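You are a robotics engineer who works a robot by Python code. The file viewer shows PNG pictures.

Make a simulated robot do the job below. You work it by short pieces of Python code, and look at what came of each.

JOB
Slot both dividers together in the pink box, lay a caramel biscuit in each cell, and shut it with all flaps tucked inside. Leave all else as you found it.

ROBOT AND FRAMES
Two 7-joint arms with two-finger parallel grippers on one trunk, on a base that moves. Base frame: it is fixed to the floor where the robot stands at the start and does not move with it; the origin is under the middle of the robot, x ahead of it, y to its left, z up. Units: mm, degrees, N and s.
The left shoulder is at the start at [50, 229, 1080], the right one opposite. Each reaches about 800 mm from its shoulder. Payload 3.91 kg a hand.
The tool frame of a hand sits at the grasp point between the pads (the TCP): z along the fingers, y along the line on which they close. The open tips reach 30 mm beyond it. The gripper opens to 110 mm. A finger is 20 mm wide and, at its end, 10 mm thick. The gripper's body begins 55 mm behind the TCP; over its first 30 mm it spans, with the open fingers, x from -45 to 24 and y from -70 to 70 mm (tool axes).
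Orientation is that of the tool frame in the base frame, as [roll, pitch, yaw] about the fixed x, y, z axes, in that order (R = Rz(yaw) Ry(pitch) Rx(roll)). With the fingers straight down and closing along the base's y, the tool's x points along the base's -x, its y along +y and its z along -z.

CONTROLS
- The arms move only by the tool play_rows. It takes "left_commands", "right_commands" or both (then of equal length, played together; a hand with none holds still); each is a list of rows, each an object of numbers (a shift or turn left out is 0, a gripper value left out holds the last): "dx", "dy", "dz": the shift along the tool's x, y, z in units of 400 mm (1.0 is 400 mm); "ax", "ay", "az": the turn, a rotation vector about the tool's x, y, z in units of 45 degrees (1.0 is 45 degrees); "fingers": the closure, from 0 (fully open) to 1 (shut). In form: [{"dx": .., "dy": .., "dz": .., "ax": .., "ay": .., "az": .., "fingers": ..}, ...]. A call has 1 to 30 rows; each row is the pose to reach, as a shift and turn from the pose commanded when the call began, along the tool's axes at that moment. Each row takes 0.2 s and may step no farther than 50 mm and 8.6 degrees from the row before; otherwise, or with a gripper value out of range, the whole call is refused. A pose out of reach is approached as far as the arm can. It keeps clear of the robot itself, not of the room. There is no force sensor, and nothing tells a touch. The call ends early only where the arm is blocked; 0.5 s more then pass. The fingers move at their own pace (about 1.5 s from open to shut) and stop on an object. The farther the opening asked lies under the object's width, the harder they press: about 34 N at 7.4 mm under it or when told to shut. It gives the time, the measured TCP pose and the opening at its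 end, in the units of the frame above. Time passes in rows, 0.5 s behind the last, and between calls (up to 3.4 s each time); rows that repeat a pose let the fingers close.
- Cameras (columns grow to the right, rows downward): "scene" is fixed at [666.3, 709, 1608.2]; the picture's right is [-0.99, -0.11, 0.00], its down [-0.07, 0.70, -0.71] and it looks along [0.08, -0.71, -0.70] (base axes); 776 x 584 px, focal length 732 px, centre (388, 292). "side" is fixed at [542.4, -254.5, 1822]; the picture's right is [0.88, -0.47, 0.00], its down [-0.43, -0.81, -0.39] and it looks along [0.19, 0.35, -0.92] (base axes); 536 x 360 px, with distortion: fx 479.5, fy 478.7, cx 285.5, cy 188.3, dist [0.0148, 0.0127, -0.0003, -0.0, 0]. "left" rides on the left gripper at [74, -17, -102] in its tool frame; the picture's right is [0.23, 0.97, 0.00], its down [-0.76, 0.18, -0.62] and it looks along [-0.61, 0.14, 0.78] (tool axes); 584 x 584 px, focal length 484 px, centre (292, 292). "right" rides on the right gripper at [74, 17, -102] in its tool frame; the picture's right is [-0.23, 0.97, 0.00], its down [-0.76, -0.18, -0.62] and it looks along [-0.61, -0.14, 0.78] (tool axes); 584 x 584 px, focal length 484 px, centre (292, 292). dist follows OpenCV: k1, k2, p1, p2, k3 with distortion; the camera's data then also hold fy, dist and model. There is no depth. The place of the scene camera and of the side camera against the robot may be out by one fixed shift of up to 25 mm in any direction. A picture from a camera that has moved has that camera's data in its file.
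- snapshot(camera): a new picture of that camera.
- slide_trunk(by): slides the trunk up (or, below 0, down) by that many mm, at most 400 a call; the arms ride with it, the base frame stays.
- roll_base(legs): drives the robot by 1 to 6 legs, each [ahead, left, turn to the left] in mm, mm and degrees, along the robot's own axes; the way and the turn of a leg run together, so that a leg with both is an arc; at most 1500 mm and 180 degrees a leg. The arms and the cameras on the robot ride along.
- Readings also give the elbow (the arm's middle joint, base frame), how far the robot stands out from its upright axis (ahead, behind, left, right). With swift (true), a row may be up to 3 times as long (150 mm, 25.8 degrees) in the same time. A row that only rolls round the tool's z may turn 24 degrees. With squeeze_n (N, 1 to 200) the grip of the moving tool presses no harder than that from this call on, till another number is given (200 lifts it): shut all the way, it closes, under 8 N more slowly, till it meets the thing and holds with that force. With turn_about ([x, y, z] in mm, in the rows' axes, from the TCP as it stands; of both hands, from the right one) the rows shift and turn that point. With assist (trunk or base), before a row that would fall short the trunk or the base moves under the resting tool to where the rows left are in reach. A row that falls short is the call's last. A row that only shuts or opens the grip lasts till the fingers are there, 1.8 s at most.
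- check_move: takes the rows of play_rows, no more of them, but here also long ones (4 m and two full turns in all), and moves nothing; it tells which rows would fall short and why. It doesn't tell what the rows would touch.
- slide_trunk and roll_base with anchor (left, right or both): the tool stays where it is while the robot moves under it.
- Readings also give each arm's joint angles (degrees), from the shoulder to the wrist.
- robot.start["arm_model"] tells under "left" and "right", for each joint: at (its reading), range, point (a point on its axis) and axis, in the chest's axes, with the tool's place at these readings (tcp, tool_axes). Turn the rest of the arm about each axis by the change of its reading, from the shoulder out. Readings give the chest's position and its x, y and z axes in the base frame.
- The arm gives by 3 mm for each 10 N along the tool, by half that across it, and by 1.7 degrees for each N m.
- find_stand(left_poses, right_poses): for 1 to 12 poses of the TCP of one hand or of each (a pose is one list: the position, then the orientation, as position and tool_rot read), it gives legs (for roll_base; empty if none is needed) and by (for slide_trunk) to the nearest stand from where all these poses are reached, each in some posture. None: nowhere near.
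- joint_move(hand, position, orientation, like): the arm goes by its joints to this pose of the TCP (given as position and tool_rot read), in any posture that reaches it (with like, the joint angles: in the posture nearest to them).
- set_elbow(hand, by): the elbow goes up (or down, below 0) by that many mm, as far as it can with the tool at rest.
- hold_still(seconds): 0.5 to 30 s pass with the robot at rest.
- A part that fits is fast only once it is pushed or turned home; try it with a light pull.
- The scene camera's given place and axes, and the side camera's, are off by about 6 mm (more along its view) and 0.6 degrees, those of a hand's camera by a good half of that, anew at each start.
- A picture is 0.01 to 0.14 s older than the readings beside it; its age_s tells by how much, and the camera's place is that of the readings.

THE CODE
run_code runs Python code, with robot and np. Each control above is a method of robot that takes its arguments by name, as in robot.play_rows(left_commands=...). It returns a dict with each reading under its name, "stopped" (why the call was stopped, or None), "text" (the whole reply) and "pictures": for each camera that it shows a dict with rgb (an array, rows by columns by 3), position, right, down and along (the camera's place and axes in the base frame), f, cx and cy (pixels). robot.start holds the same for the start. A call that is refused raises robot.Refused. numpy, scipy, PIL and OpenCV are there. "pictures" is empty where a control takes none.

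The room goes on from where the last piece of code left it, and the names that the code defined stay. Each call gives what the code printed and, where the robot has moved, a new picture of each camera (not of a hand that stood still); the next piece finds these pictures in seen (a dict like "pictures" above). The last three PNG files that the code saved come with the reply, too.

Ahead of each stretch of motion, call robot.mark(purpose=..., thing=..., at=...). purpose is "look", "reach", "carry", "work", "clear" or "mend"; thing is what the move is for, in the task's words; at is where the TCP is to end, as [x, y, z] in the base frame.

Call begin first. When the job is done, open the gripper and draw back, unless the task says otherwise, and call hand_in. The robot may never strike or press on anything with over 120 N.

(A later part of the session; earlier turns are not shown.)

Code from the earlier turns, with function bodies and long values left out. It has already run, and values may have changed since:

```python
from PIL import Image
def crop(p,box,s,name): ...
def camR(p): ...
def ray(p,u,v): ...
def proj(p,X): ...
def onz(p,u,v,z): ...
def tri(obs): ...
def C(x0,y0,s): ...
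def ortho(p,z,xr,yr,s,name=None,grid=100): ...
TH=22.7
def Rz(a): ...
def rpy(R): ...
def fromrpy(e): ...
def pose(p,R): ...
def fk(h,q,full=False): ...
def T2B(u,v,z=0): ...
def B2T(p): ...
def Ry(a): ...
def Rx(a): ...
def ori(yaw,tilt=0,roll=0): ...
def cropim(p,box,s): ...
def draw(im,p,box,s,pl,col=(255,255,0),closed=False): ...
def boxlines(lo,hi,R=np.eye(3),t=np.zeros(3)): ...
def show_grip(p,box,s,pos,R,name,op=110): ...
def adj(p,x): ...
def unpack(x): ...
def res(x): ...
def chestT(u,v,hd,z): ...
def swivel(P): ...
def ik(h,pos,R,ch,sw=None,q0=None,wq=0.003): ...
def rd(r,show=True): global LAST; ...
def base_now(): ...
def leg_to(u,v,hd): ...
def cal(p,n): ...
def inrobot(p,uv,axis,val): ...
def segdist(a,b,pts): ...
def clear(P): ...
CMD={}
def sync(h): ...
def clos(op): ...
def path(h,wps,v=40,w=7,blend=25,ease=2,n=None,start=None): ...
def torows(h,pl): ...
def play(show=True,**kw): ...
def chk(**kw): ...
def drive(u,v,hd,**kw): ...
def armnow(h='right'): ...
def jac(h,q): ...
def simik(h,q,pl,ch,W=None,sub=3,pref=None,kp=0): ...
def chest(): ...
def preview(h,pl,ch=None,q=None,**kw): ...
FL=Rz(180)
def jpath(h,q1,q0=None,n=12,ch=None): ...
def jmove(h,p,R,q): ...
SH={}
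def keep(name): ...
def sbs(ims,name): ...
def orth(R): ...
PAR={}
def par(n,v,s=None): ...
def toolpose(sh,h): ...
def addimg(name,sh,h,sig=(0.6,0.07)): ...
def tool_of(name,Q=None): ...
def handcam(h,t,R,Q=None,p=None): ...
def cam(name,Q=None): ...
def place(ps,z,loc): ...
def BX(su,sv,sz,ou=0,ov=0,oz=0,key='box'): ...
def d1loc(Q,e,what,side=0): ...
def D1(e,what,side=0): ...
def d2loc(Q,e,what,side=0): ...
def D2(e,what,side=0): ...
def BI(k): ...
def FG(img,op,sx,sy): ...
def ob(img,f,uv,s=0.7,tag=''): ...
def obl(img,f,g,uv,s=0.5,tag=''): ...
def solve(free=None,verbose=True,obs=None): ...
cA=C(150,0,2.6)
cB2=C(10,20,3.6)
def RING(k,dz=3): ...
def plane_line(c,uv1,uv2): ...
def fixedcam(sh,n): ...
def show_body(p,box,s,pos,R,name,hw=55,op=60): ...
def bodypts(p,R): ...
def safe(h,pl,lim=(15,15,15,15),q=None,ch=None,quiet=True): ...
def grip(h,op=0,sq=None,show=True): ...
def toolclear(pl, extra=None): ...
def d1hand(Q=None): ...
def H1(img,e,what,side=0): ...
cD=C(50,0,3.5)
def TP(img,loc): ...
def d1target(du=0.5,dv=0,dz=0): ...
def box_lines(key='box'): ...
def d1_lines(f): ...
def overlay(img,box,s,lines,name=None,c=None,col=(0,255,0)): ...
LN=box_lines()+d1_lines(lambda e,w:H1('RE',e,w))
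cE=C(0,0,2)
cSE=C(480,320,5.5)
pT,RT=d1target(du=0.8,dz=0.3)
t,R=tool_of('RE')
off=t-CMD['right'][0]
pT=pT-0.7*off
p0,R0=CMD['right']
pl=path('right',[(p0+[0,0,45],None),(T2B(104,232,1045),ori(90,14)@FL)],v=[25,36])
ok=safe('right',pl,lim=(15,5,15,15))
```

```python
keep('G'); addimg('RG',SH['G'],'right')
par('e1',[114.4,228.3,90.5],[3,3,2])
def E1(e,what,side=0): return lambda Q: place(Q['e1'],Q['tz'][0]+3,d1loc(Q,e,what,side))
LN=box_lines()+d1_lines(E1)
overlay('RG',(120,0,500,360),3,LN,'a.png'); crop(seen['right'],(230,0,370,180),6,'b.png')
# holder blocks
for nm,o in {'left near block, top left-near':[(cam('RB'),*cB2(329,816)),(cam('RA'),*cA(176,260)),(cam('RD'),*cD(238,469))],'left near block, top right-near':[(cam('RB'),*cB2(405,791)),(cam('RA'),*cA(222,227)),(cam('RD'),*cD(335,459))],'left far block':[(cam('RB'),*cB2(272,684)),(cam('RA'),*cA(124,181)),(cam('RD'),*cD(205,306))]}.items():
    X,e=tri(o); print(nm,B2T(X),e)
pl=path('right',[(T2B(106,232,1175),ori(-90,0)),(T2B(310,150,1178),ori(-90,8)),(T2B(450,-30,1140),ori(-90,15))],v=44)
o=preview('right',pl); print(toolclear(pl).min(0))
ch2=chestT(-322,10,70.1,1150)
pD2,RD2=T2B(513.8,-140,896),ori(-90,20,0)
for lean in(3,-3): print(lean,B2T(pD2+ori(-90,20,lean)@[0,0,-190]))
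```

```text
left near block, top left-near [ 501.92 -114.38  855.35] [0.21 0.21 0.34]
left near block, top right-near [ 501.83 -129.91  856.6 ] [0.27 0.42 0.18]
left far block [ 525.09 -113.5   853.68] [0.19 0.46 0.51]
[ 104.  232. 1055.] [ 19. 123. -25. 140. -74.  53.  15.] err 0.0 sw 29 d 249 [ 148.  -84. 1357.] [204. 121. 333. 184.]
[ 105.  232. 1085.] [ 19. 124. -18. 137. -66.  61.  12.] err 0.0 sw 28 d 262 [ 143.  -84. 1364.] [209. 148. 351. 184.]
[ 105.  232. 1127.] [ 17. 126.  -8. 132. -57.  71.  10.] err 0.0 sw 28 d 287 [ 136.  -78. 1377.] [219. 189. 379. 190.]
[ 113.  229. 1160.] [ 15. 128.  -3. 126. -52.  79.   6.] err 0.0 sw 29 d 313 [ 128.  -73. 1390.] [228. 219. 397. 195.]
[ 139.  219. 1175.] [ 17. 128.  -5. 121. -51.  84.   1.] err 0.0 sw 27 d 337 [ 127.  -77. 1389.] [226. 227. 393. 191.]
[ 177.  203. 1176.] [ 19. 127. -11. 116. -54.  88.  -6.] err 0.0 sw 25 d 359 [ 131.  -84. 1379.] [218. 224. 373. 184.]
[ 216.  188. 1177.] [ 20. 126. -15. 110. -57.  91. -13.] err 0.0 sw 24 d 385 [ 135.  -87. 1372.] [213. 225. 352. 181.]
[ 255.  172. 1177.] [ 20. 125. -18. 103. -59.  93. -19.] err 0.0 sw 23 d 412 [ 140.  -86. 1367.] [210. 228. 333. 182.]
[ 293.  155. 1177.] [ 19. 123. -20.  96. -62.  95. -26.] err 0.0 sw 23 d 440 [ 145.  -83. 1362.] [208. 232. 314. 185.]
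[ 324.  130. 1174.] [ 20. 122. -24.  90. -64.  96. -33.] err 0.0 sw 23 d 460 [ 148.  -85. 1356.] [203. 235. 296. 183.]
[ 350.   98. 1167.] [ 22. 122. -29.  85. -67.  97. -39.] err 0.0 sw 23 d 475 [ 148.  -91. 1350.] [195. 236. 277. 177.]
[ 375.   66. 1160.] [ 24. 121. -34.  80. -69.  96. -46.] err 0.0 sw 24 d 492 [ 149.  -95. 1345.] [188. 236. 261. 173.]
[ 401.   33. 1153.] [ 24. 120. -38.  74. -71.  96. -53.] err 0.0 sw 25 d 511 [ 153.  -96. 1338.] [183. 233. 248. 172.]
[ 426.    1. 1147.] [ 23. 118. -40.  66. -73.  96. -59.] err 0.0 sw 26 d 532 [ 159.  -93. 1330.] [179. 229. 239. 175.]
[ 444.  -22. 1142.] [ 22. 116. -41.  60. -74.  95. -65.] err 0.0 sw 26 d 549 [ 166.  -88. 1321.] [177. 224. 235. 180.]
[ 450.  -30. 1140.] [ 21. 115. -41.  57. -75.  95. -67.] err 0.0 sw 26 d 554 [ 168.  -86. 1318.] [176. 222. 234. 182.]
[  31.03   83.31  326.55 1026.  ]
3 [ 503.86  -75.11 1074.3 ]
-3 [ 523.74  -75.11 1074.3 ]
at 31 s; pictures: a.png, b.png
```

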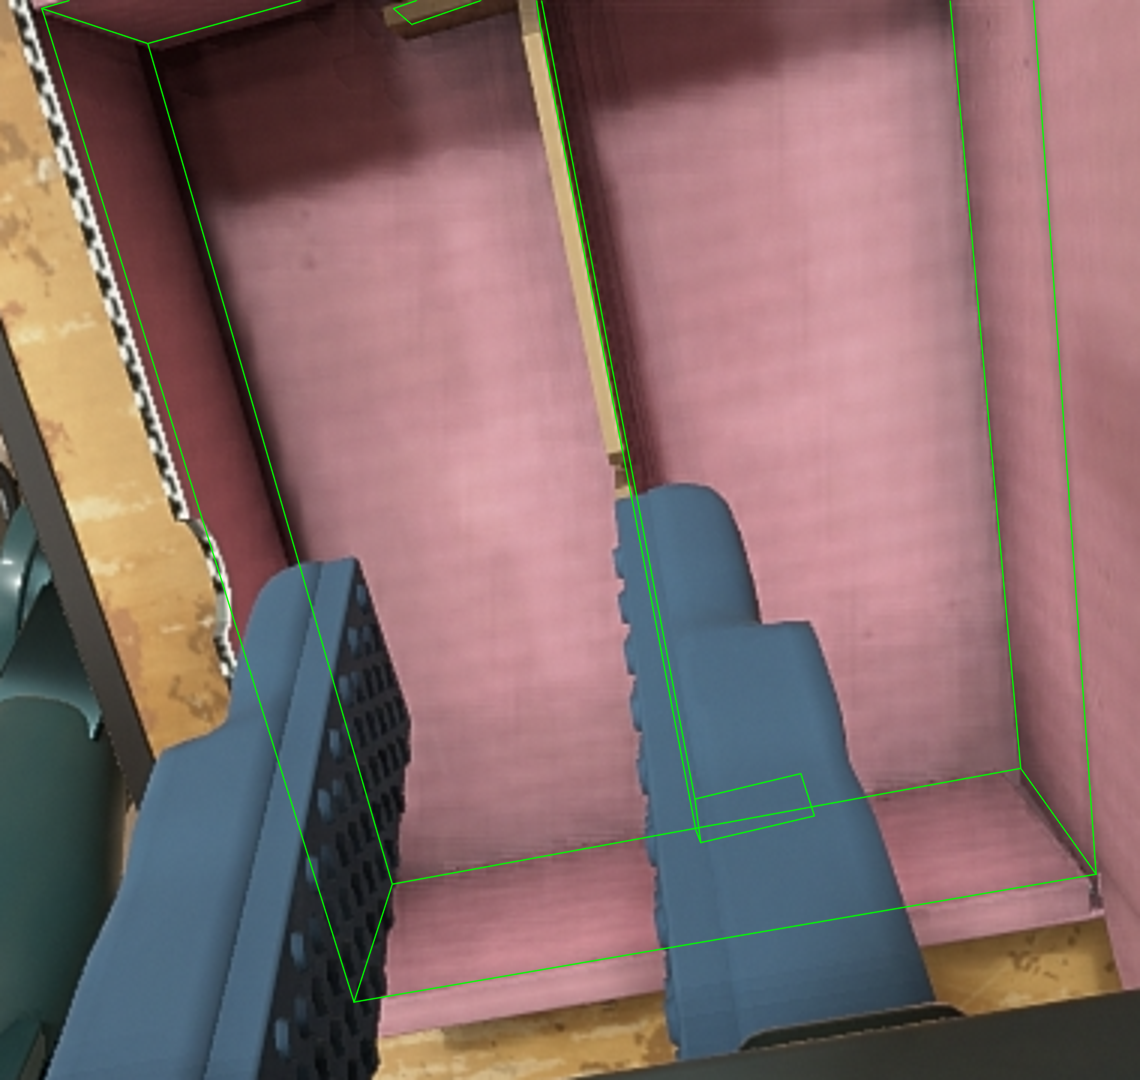

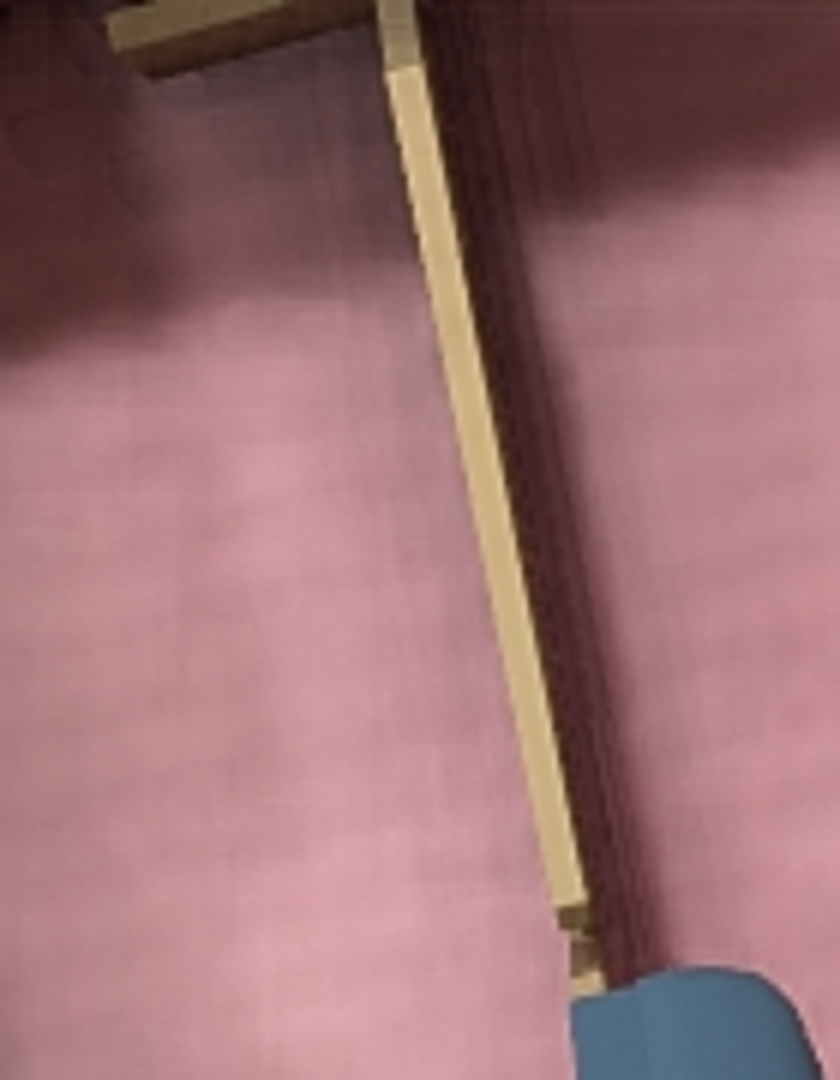

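```python
cG=C(230,0,6); cG2=C(120,0,3)
ob('RG',E1(1,'cham'),cG(402,67));ob('RG',E1(0,'slot'),cG(579,942));ob('RG',E1(1,'tipT',-1),cG(115,56));ob('RG',E1(1,'tipB',-1),cG(153,79));obl('RG',E1(1,'cham'),E1(-1,'cham'),cG(567,895))
ob('RG',BX(-1,1,1),cG2(150,45),1.2);ob('RG',BX(1,-1,1),cG2(1020,770),1.2);ob('RG',BX(1,-1,2),cG2(1088,874),1.2);obl('RG',BX(1,-1,2),BX(-1,-1,2),cG2(385,997),1);obl('RG',BX(1,1,1),BX(1,-1,1),cG2(953,60),1)
robot.mark(purpose='reach',thing='second divider',at=[float(x) for x in pD2])
pl=path('right',[(T2B(106,232,1175),ori(-90,0),26),(T2B(310,150,1178),ori(-90,8)),(T2B(470,-40,1120),ori(-90,15,2))],v=44)
if safe('right',pl) and toolclear(pl)[:,:3].min()>20:
    r=play(right=pl,show=False)
    if not r['stopped']:
        l=leg_to(-322,10,70.1); print(l); rd(robot.roll_base(legs=[[l[0],l[1],0.]]),False); r=rd(robot.slide_trunk(by=-50)); sync('left');sync('right'); armnow()
```

```text
min clear [170. 121. 217. 173.] max err 0.0 q end [ 21. 112. -41.  53. -77.  92. -69.] sw 26
[-56.92206088092994, -20.7138019820377, -0.014337108100320961]
t 37.2 stopped None
left T [-382.74  484.86 1070.8 ] rot [-180.0, 0.1, -87.1] op 109.9 q [82.0, 46.3, -58.6, 107.4, 92.4, -116.0, 60.1] elb [-647.  415. 1126.]
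right T [ 470.93 -103.01 1070.4 ] rot [178.0, 14.9, 112.5] op 25.5 q [20.8, 112.2, -41.3, 52.7, -76.9, 91.8, -69.4] elb [ 174. -144. 1251.]
base T [-320.33    8.26] 70.3 chest [-322.67    8.37 1149.4 ] out [474.0, 295.0, 513.0, 837.0]
shoulder [ -90.  -23. 1149.] wrist [ 463.  -54. 1254.] swivel 26 d 564 clear bottle,lid,bag,wall [ 96. 233. 191. 124.]
at 37 s; pictures: scene, right, left, side
```

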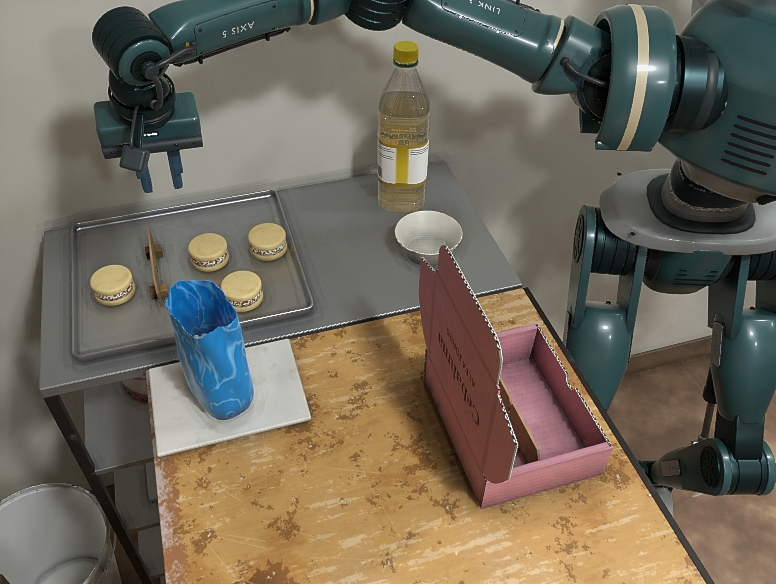

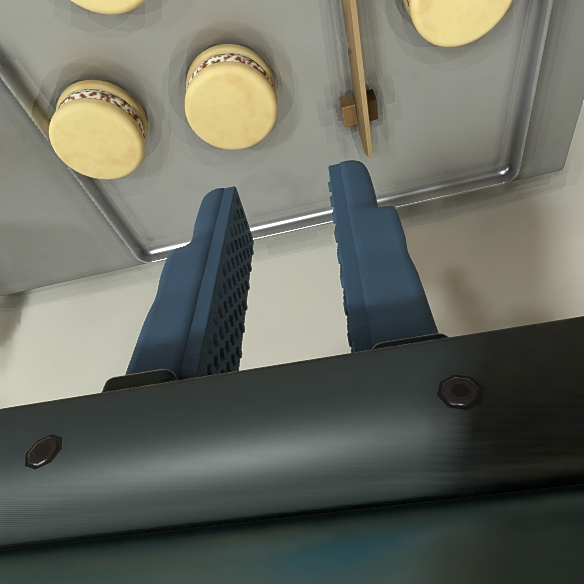

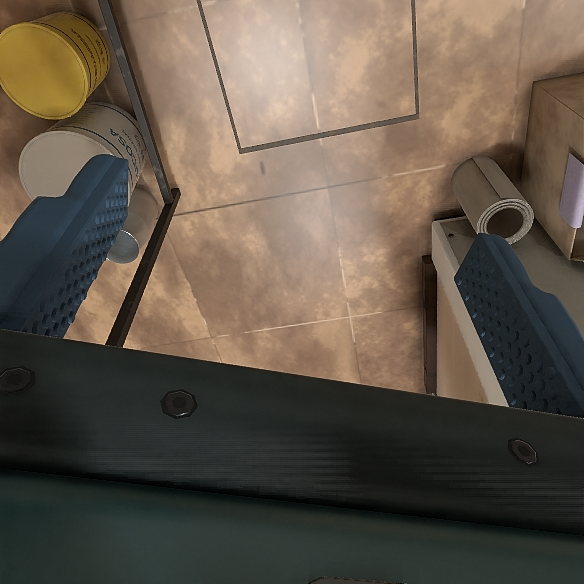

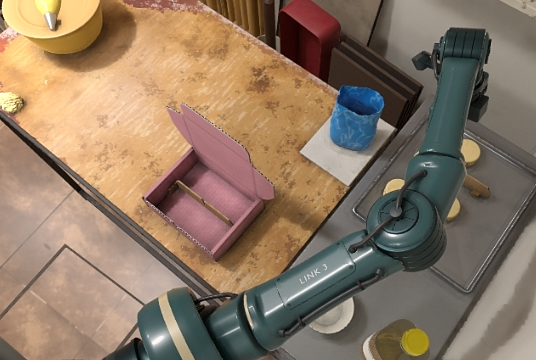

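```python
keep('H'); addimg('RH',SH['H'],'right')
pD2,RD2=T2B(511.4,-139,895),ori(-90,20,3)
pl=path('right',[(T2B(508,-132,960),RD2),(T2B(510.3,-138,925),RD2),(pD2,RD2)],v=[34,25,16])
ok=safe('right',pl); print(toolclear(pl).min(0))
rr=robot.check_move(right_commands=torows('right',pl)); print(rr['text'])
if ok and 'every row is in reach' in rr['text']: r=play(right=pl); armnow()
```

```text
min clear [ 82. 155.  72. 126.] max err 0.0 q end [ 15.  88. -35.  31. -94.  79. -76.] sw 19
[289.06  17.62 299.47 866.85]
every row is in reach
t 39.3 stopped None
left T [-382.98  485.07 1071.4 ] rot [-180.0, 0.1, -87.1] op 109.9 q [82.0, 46.4, -58.6, 107.4, 92.3, -116.0, 60.1] elb [-647.  415. 1126.]
right T [ 511.72 -138.94  894.9 ] rot [177.1, 19.8, 112.6] op 25.5 q [15.2, 86.9, -32.8, 29.6, -96.4, 79.9, -76.9] elb [ 209. -105. 1128.]
base T [-320.33    8.26] 70.3 chest [-322.5     8.51 1149.3 ] out [474.0, 295.0, 513.0, 886.0]
right meas-cmd [ 0.32  0.06 -0.1 ] [ 0.15  0.16 -0.13]
shoulder [ -90.  -22. 1149.] wrist [ 503.  -75. 1073.] swivel 16 d 600 clear bottle,lid,bag,wall [ 83. 152.  73. 163.]
at 39 s; pictures: scene, right, side
```

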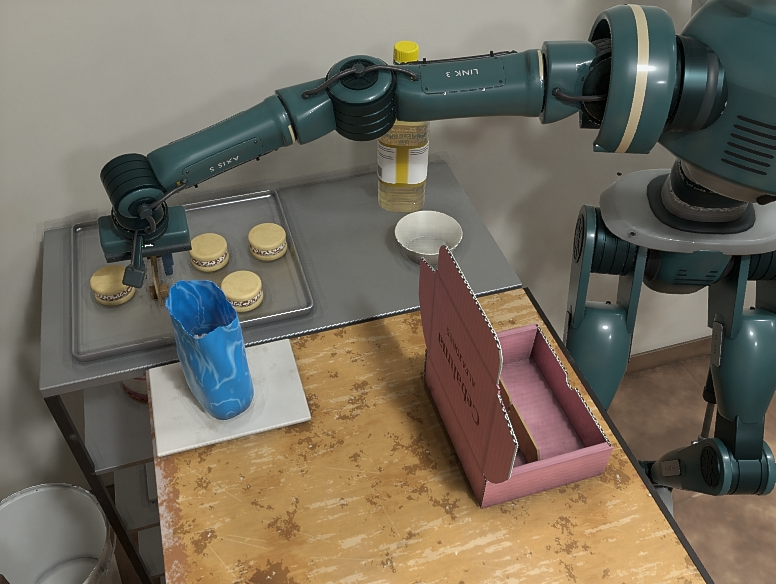

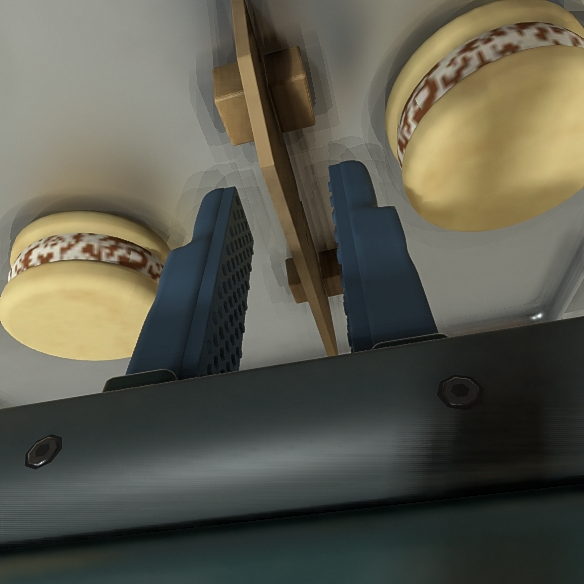

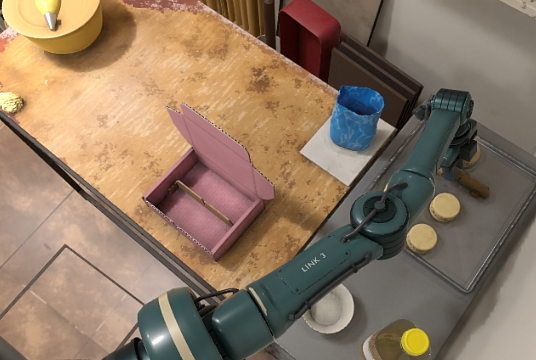

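```python
keep('I'); addimg('RI',SH['I'],'right')
def d2_lines(f): return [np.array([f(e,w,s)(PAR) for e,w in[(1,'endtop'),(1,'cham'),(-1,'cham'),(-1,'endtop')]]) for s in(1,-1)]
t,R=tool_of('RI')
mid=[np.array([[x,0,z] for x,z in[(25,15),(0,6),(-40,-8)]])@R.T+t]
im=overlay('RI',(180,0,400,370),3,d2_lines(D2)); 
for l in mid: draw(im,cam('RI'),(180,0,400,370),3,l,(255,0,0))
sbs([im,cropim(seen['right'],(180,0,400,370),3)],'a.png')
crop(SH['H']['pics']['right'],(30,0,400,200),3,'b.png')
```

```text
at 39 s; pictures: a.png, b.png
```

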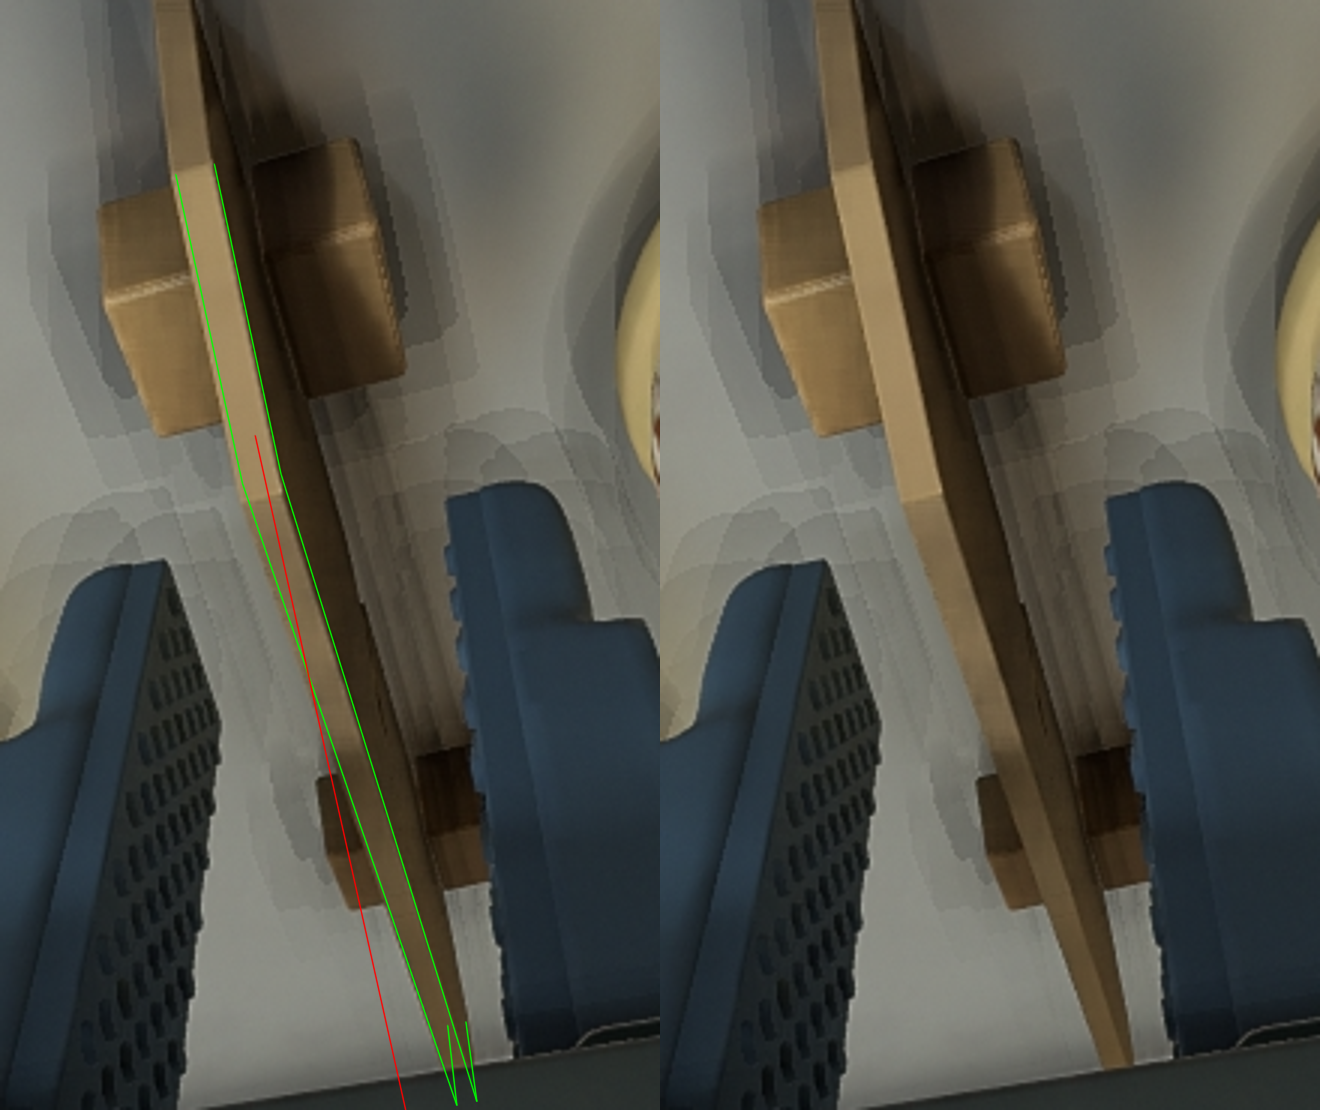

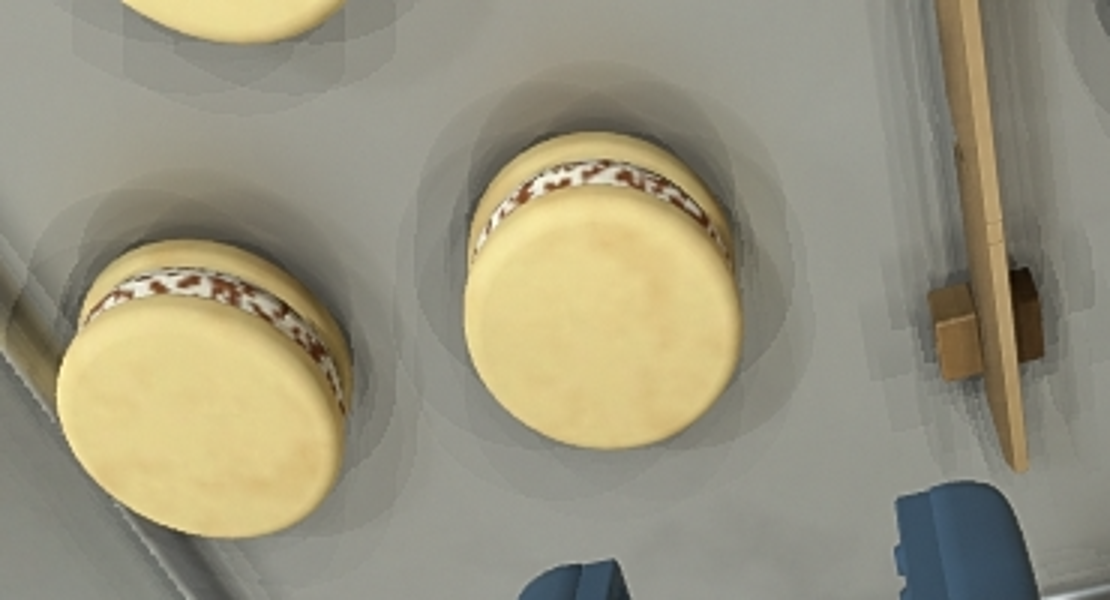

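```python
cI=C(180,0,3); cH=C(30,0,3)
ob('RI',D2(1,'endtop'),cI(192,170),1);ob('RI',D2(1,'cham'),cI(264,497),1);obl('RI',D2(1,'cham',-1),D2(-1,'cham',-1),cI(443,1068),.7)
ob('RH',D2(0,'slot'),cH(995,232));obl('RH',D2(1,'cham',1),D2(-1,'cham',1),cH(1027,455))
for uv in [(463,315),(606,449),(742,320),(605,184),(510,412),(700,412)]: ob('RH',RING('b2'),cH(*uv),0.7)
for uv in [(56,395),(235,538),(346,435),(170,294),(105,492)]: ob('RH',RING('b3'),cH(*uv),0.7)
for uv in [(125,0),(240,43),(343,0)]: ob('RH',RING('b4'),cH(*uv),0.7)
for uv in [(412,17),(448,47),(490,28),(511,0)]: ob('RH',RING('b1'),uv,1)
solve()
c=cam('RI')
for z in(855,856,857): print(z,[B2T(onz(c,*cI(*uv),z)) for uv in[(270,258),(310,398),(405,372),(161,437)]])
print([B2T(onz(c,*cI(*uv),PAR['trz'][0])) for uv in[(255,165),(355,138),(97,208)]])
crop(seen['right'],(225,30,325,150),9,'a.png'); crop(SH['B']['pics']['right'],(215,135,305,205),11,'b.png');crop(SH['A']['pics']['right'],(185,45,250,110),14,'c.png')
```

```text
cost 97.7
shift [-1.84 -1.19  1.83] +- [4.2  4.17 4.09]
c_scene [ 0.33 -0.79 -3.67  0.1   0.57 -0.24] +- [4.06 4.09 4.08 0.15 0.09 0.09]
c_side [-0.65  0.58  4.06  0.14  0.13 -0.16] +- [4.23 4.26 4.15 0.27 0.25 0.14]
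m_left [ 0.94 -4.41 -1.42  0.29  0.1   0.01] +- [1.39 1.56 1.98 0.3  0.23 0.23]
m_right [-7.04 -0.55  3.4   0.17 -0.03 -0.09] +- [0.62 0.32 0.83 0.08 0.11 0.12]
box [113.43 228.04   0.38] +- [0.39 0.42 0.14]
tz [839.31] +- [1.13]
bdim [148.31 181.96  59.97   8.34] +- [0.58 0.67 0.79 0.47]
d1 [ 493.66 -276.98    0.75] +- [0.45 0.47 0.22]
trz [844.95] +- [1.02]
d1dim [166.5   45.25   2.75  24.64  24.96  11.77] +- [0.55 0.5  0.1  0.26 0.75 0.26]
d2 [ 513.91 -167.41    0.13] +- [0.36 0.4  0.16]
d2dim [138.    45.07  26.19  12.41] +- [0.68 0.82 0.97 0.33]
b1 [ 574.95 -144.26] +- [0.52 0.55]
b2 [ 433.67 -177.33] +- [0.42 0.48]
b3 [ 343.5  -177.01] +- [0.61 0.74]
b4 [397.69 -79.75] +- [0.53 0.54]
bis [29.45 29.22] +- [0.14 0.8 ]
fing [ 9.46  0.79 29.85] +- [0.22 0.24 0.61]
h1 [  6.88 -46.21  -0.68   0.07  -0.12] +- [0.54 0.86 0.29 0.19 0.16]
e1 [113.31 228.19  90.82] +- [0.49 0.53 0.3 ]
  resid 46 RB  [ 85.   160.56] [-1.86]
  resid 59 R3  [175. 145.] [-1.02 -2.2 ]
  resid 63 R3  [461.67  78.75] [ 0.3 -2.6]
  resid 64 R3  [434.58  65.83] [-2.27]
  resid 83 sc  [604.   473.43] [-2.43  1.43]
  resid 146 RH  [86.67 98.  ] [2.14]
  resid 147 RH  [ 65. 164.] [1.64]
855 [array([ 516.13, -117.32,  855.  ]), array([ 516.29, -132.51,  855.  ]), array([ 525.43, -132.25,  855.  ]), array([ 501.69, -132.73,  855.  ])]
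856 [array([ 516.2 , -116.64,  856.  ]), array([ 516.36, -131.69,  856.  ]), array([ 525.41, -131.43,  856.  ]), array([ 501.89, -131.91,  856.  ])]
857 [array([ 516.27, -115.95,  857.  ]), array([ 516.42, -130.87,  857.  ]), array([ 525.4 , -130.61,  857.  ]), array([ 502.09, -131.09,  857.  ])]
[array([ 516.33, -115.06,  844.95]), array([ 525.29, -115.03,  844.95]), array([ 501.87, -115.13,  844.95])]
at 39 s; pictures: a.png, b.png, c.png
```

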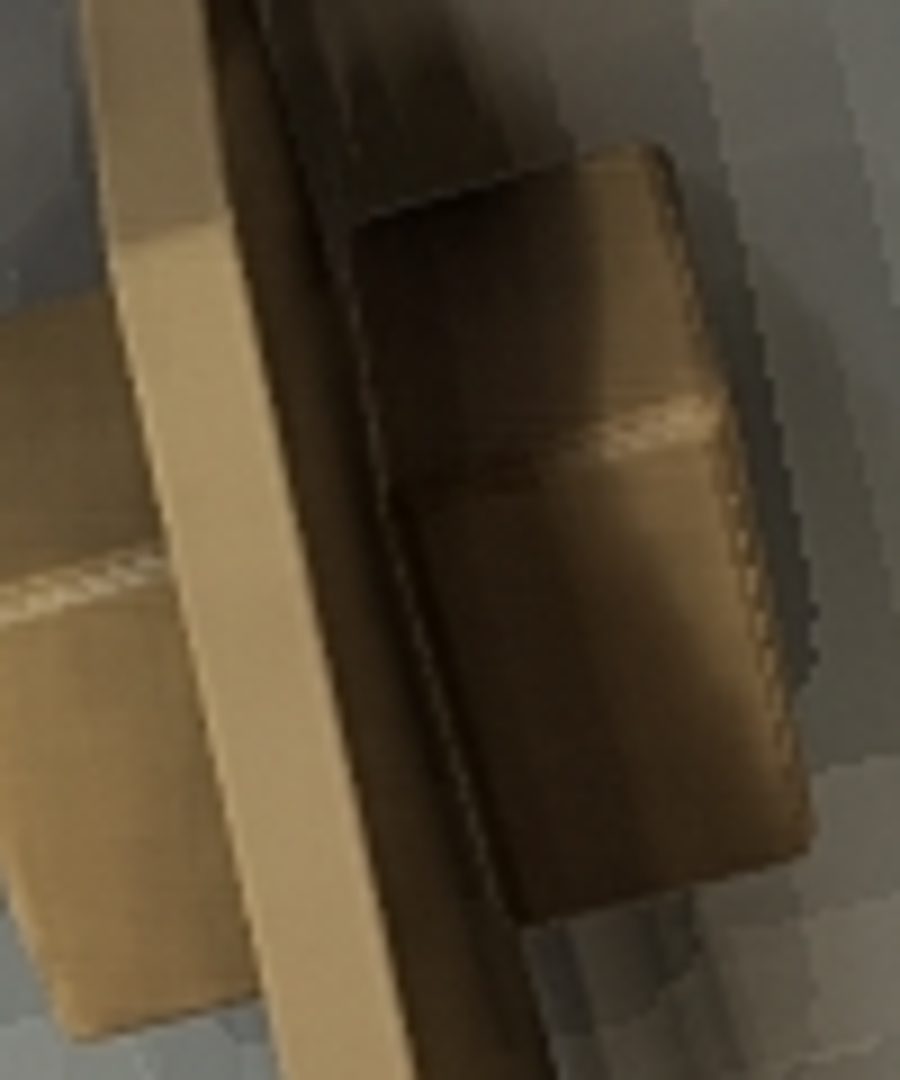

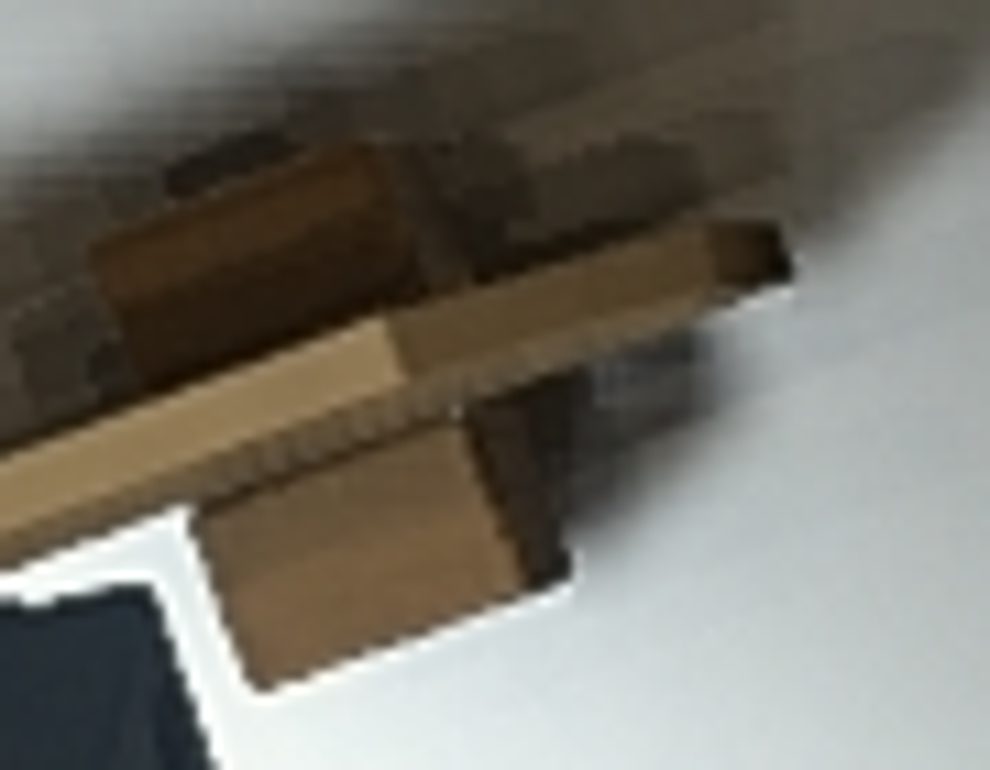

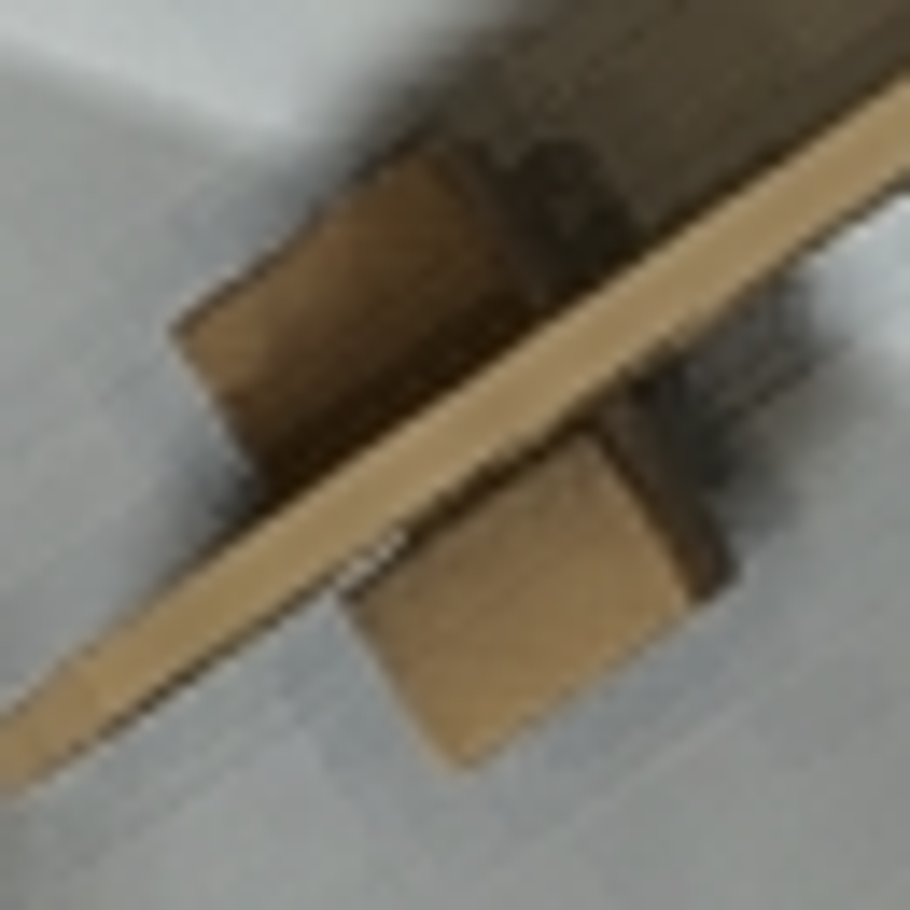

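```python
r=grip('right',0,20,show=False)
robot.mark(purpose='carry',thing='second divider',at=[float(x) for x in T2B(85,228,893)])
p0,R0=CMD['right']
pl=path('right',[(p0+Rz(TH)@[-1.5,0,30],None),(T2B(470,-115,1010),ori(-65,20,0))],v=[16,32])
if safe('right',pl) and toolclear(pl)[:,:3].min()>12: r=play(right=pl); armnow()
else: print(toolclear(pl).min(0))
```

```text
min clear [ 82. 157.  74. 123.] max err 0.0 q end [ 18. 117. -57.  65. -70.  71. -87.] sw 44
[240.04   5.97 292.57 870.27]
at 41 s; pictures: scene, right, side
```

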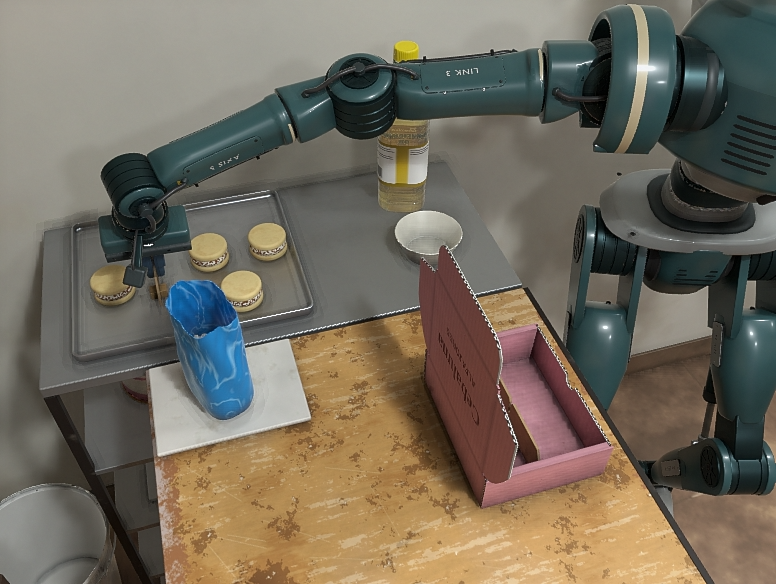

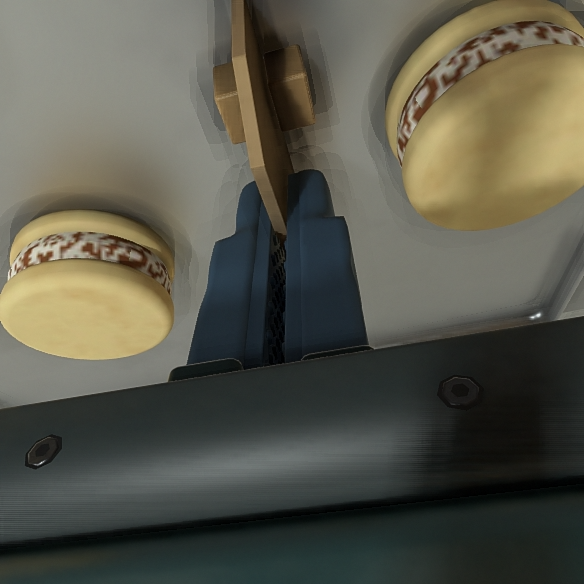

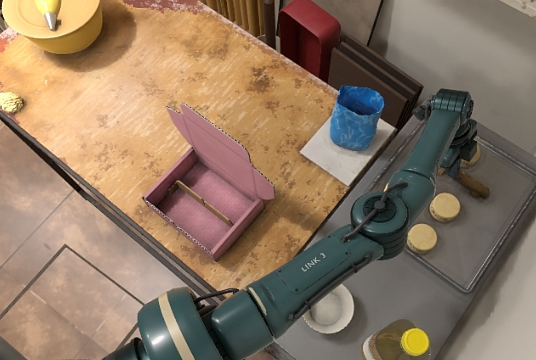

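```python
keep('J'); addimg('RJ',SH['J'],'right')
Rg2=ori(0,20); F2=Rg2.T@Rz(TH)
t,R=tool_of('RI'); o2=F2.T@(R.T@(place(PAR['d2'],PAR['trz'][0],[0,0,0])-t)); print('in hand (along, side, up)',o2)
par('h2',[o2[0],o2[2],0,0,0],[0.7,0.8,0.4,0.4,0.4])
def d2hand(Q=None):
    Q=Q or PAR; a,zu,pt,sdw,yw=Q['h2']; return F2@np.array([a,sdw,zu]),F2@Rz(yw)@Ry(pt)@Rz(90)   # e=+1 (left end) is toward the robot
def H2(img,e,what,side=0):
    def f(Q):
        t,R=tool_of(img,Q); o,F=d2hand(Q); return t+R@(o+F@np.array(d2loc(Q,e,what,side),float))
    return f
o,F=d2hand(); D2PTS=[o+F@np.array([0,y,z]) for y in(-69,-35,0,35,69) for z in(0,45)]
def d2target(dz=0,du=0,dv=0):
    o,F=d2hand(); e=PAR['e1']; R=Rz(TH+e[2])@F.T
    return T2B(e[0]+du,e[1]+dv,PAR['tz'][0]+3+dz)-R@o,R
pT,RT=d2target(62); print(B2T(pT))
pl=path('right',[(p0+Rz(TH)@[-1.5,0,35],None),(T2B(485,-150,1030),ori(-75,20,0)),(T2B(400,-30,1150),ori(-35,20)),(T2B(300,130,1185),ori(-5,20)),(T2B(75,228,1185),RT),(T2B(70,232,1100),RT),(T2B(76,230,1010),RT),(pT,RT)],v=[17,38,45,45,45,42,40,25])
ok=safe('right',pl); tc=toolclear(pl,D2PTS); print(len(pl),tc.min(0))
preview('right',pl[::3]);
rr=robot.check_move(right_commands=torows('right',pl[:30])); print(rr['text'])
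```

```text
in hand (along, side, up) [ 28.74  -0.49 -50.04]
[ 84.57 227.78 954.35]
min clear [ 82. 121.  75.  98.] max err 0.0 q end [-31. 147.  12. 135. -88.  52. -40.] sw 56
29 [  6.7   20.99 268.82 849.29]
[ 511. -139.  899.] [ 13.  88. -34.  31. -93.  79. -76.] err 0.0 sw 20 d 598 [ 208. -108. 1134.] [ 83. 158.  75. 160.]
[ 502. -143.  963.] [  7. 103. -47.  43. -71.  76. -79.] err 0.0 sw 42 d 582 [ 199. -120. 1207.] [ 93. 203. 115. 148.]
[ 468. -126. 1054.] [ 16. 121. -56.  63. -66.  75. -90.] err 0.0 sw 45 d 541 [ 158. -143. 1292.] [121. 244. 178. 125.]
[ 424.  -63. 1117.] [ 20. 132. -49.  81. -67.  75. -98.] err 0.0 sw 41 d 491 [ 116. -157. 1339.] [143. 262. 224. 111.]
[ 367.   22. 1161.] [  21.  138.  -36.   93.  -66.   77. -105.] err 0.0 sw 37 d 448 [  92. -157. 1362.] [158. 240. 275. 111.]
[ 292.  128. 1183.] [  15.  140.  -18.  102.  -62.   78. -106.] err 0.0 sw 38 d 414 [  89. -131. 1379.] [174. 223. 332. 137.]
[ 173.  185. 1185.] [ 11. 145.  -0. 115. -56.  79. -90.] err 0.0 sw 45 d 359 [  69. -108. 1402.] [192. 233. 412. 160.]
[  75.  229. 1158.] [ -1. 146.  21. 123. -54.  79. -70.] err 0.0 sw 49 d 328 [  78.  -56. 1408.] [206. 253. 443. 212.]
[  74.  231. 1039.] [-15. 147.  16. 133. -70.  61. -54.] err 0.0 sw 53 d 279 [  95.    5. 1397.] [216. 168. 402. 273.]
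[ 84. 228. 961.] [-29. 147.  12. 135. -87.  52. -41.] err 0.0 sw 55 d 272 [ 115.   58. 1368.] [220. 124. 361. 326.]
every row is in reach
at 41 s; pictures: scene, side
```

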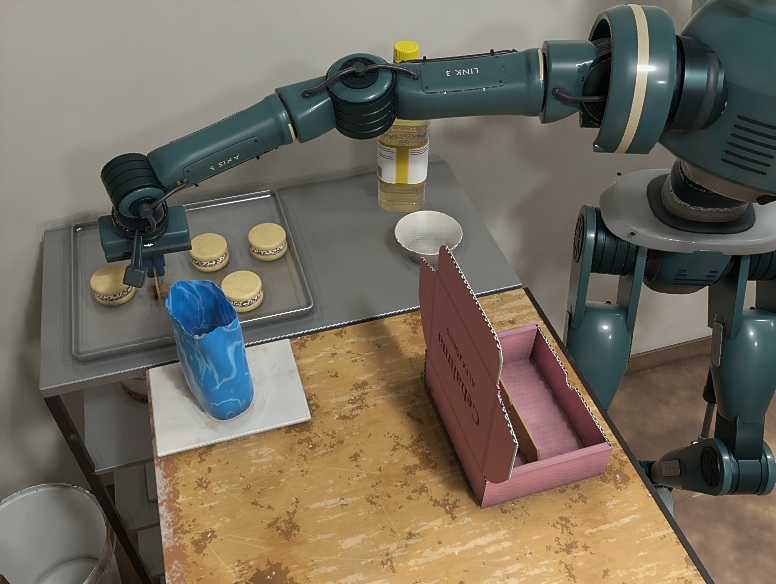

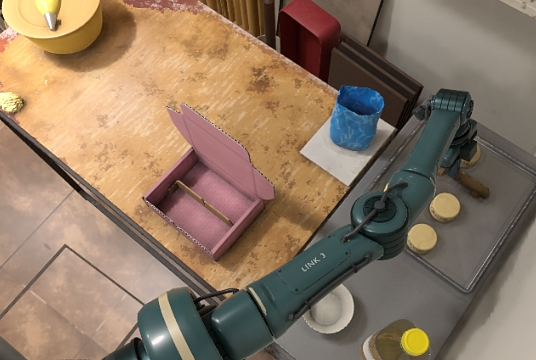

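```python
pT,RT=d2target(61,du=-1.5)
pl=path('right',[(p0+Rz(TH)@[-1.5,0,35],None),(T2B(485,-150,1030),ori(-75,20,0)),(T2B(400,-30,1150),ori(-35,20)),(T2B(300,130,1185),ori(-5,20)),(T2B(72,228,1185),RT),(T2B(66,232,1100),RT),(T2B(72,230,1010),RT),(pT,RT)],v=[17,38,45,45,45,42,40,25])
if safe('right',pl): r=play(right=pl); armnow()
```

```text
min clear [ 82. 122.  75.  98.] max err 0.0 q end [-31. 147.  12. 135. -88.  52. -39.] sw 55
t 47.3 stopped None
left T [-383.01  484.97 1071.4 ] rot [-180.0, 0.1, -87.1] op 109.9 q [82.2, 46.3, -58.6, 107.3, 92.5, -116.1, 60.1] elb [-645.  418. 1129.]
right T [ 81.96 228.58 952.5 ] rot [-179.9, 19.9, -156.7] op 2.3 q [-35.9, 134.0, 22.1, 134.6, -93.3, 65.7, -39.7] elb [ 163.   42. 1315.]
base T [-320.33    8.26] 70.3 chest [-322.53    8.96 1148.5 ] out [474.0, 295.0, 513.0, 518.0]
right meas-cmd [-1.11  0.8  -0.85] [-0.13  0.05 -0.26]
shoulder [ -90.  -22. 1148.] wrist [  18.  228. 1132.] swivel 40 d 272 clear bottle,lid,bag,wall [208. 108. 310. 308.]
at 47 s; pictures: scene, right, side
```

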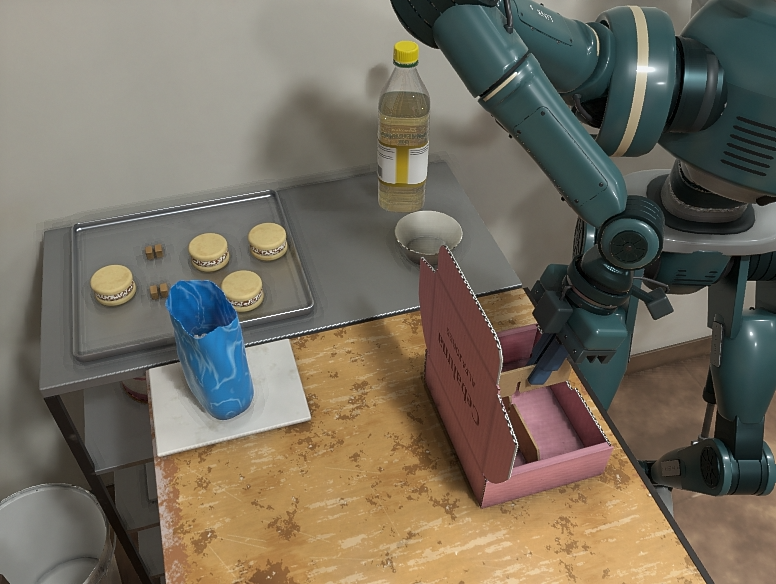

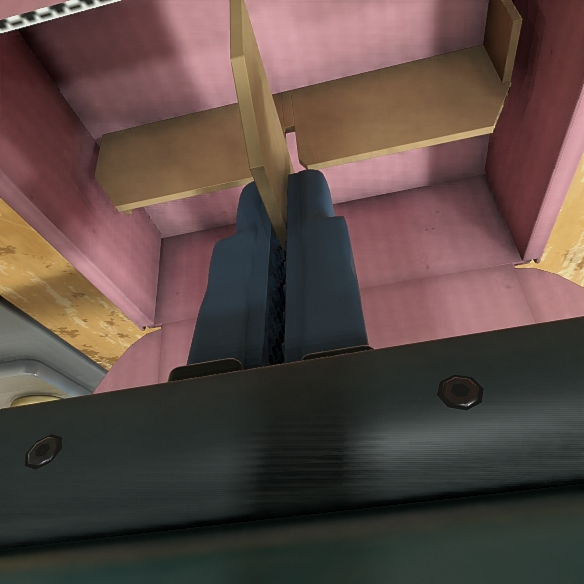

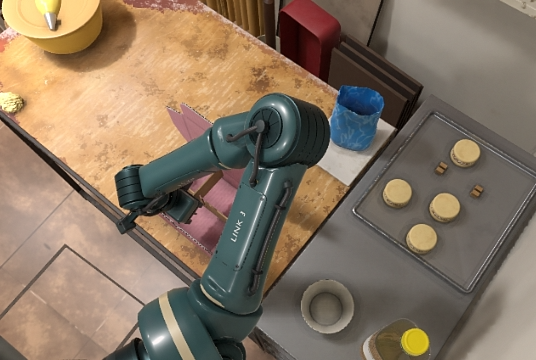

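```python
keep('K'); addimg('RK',SH['K'],'right'); addimg('scK',SH['K'],'scene')
crop(seen['right'],(200,0,360,260),4.5,'a.png'); crop(seen['right'],(0,0,584,350),2,'b.png'); crop(seen['scene'],(490,340,590,470),8,'c.png')
```

```text
at 47 s; pictures: a.png, b.png, c.png
```

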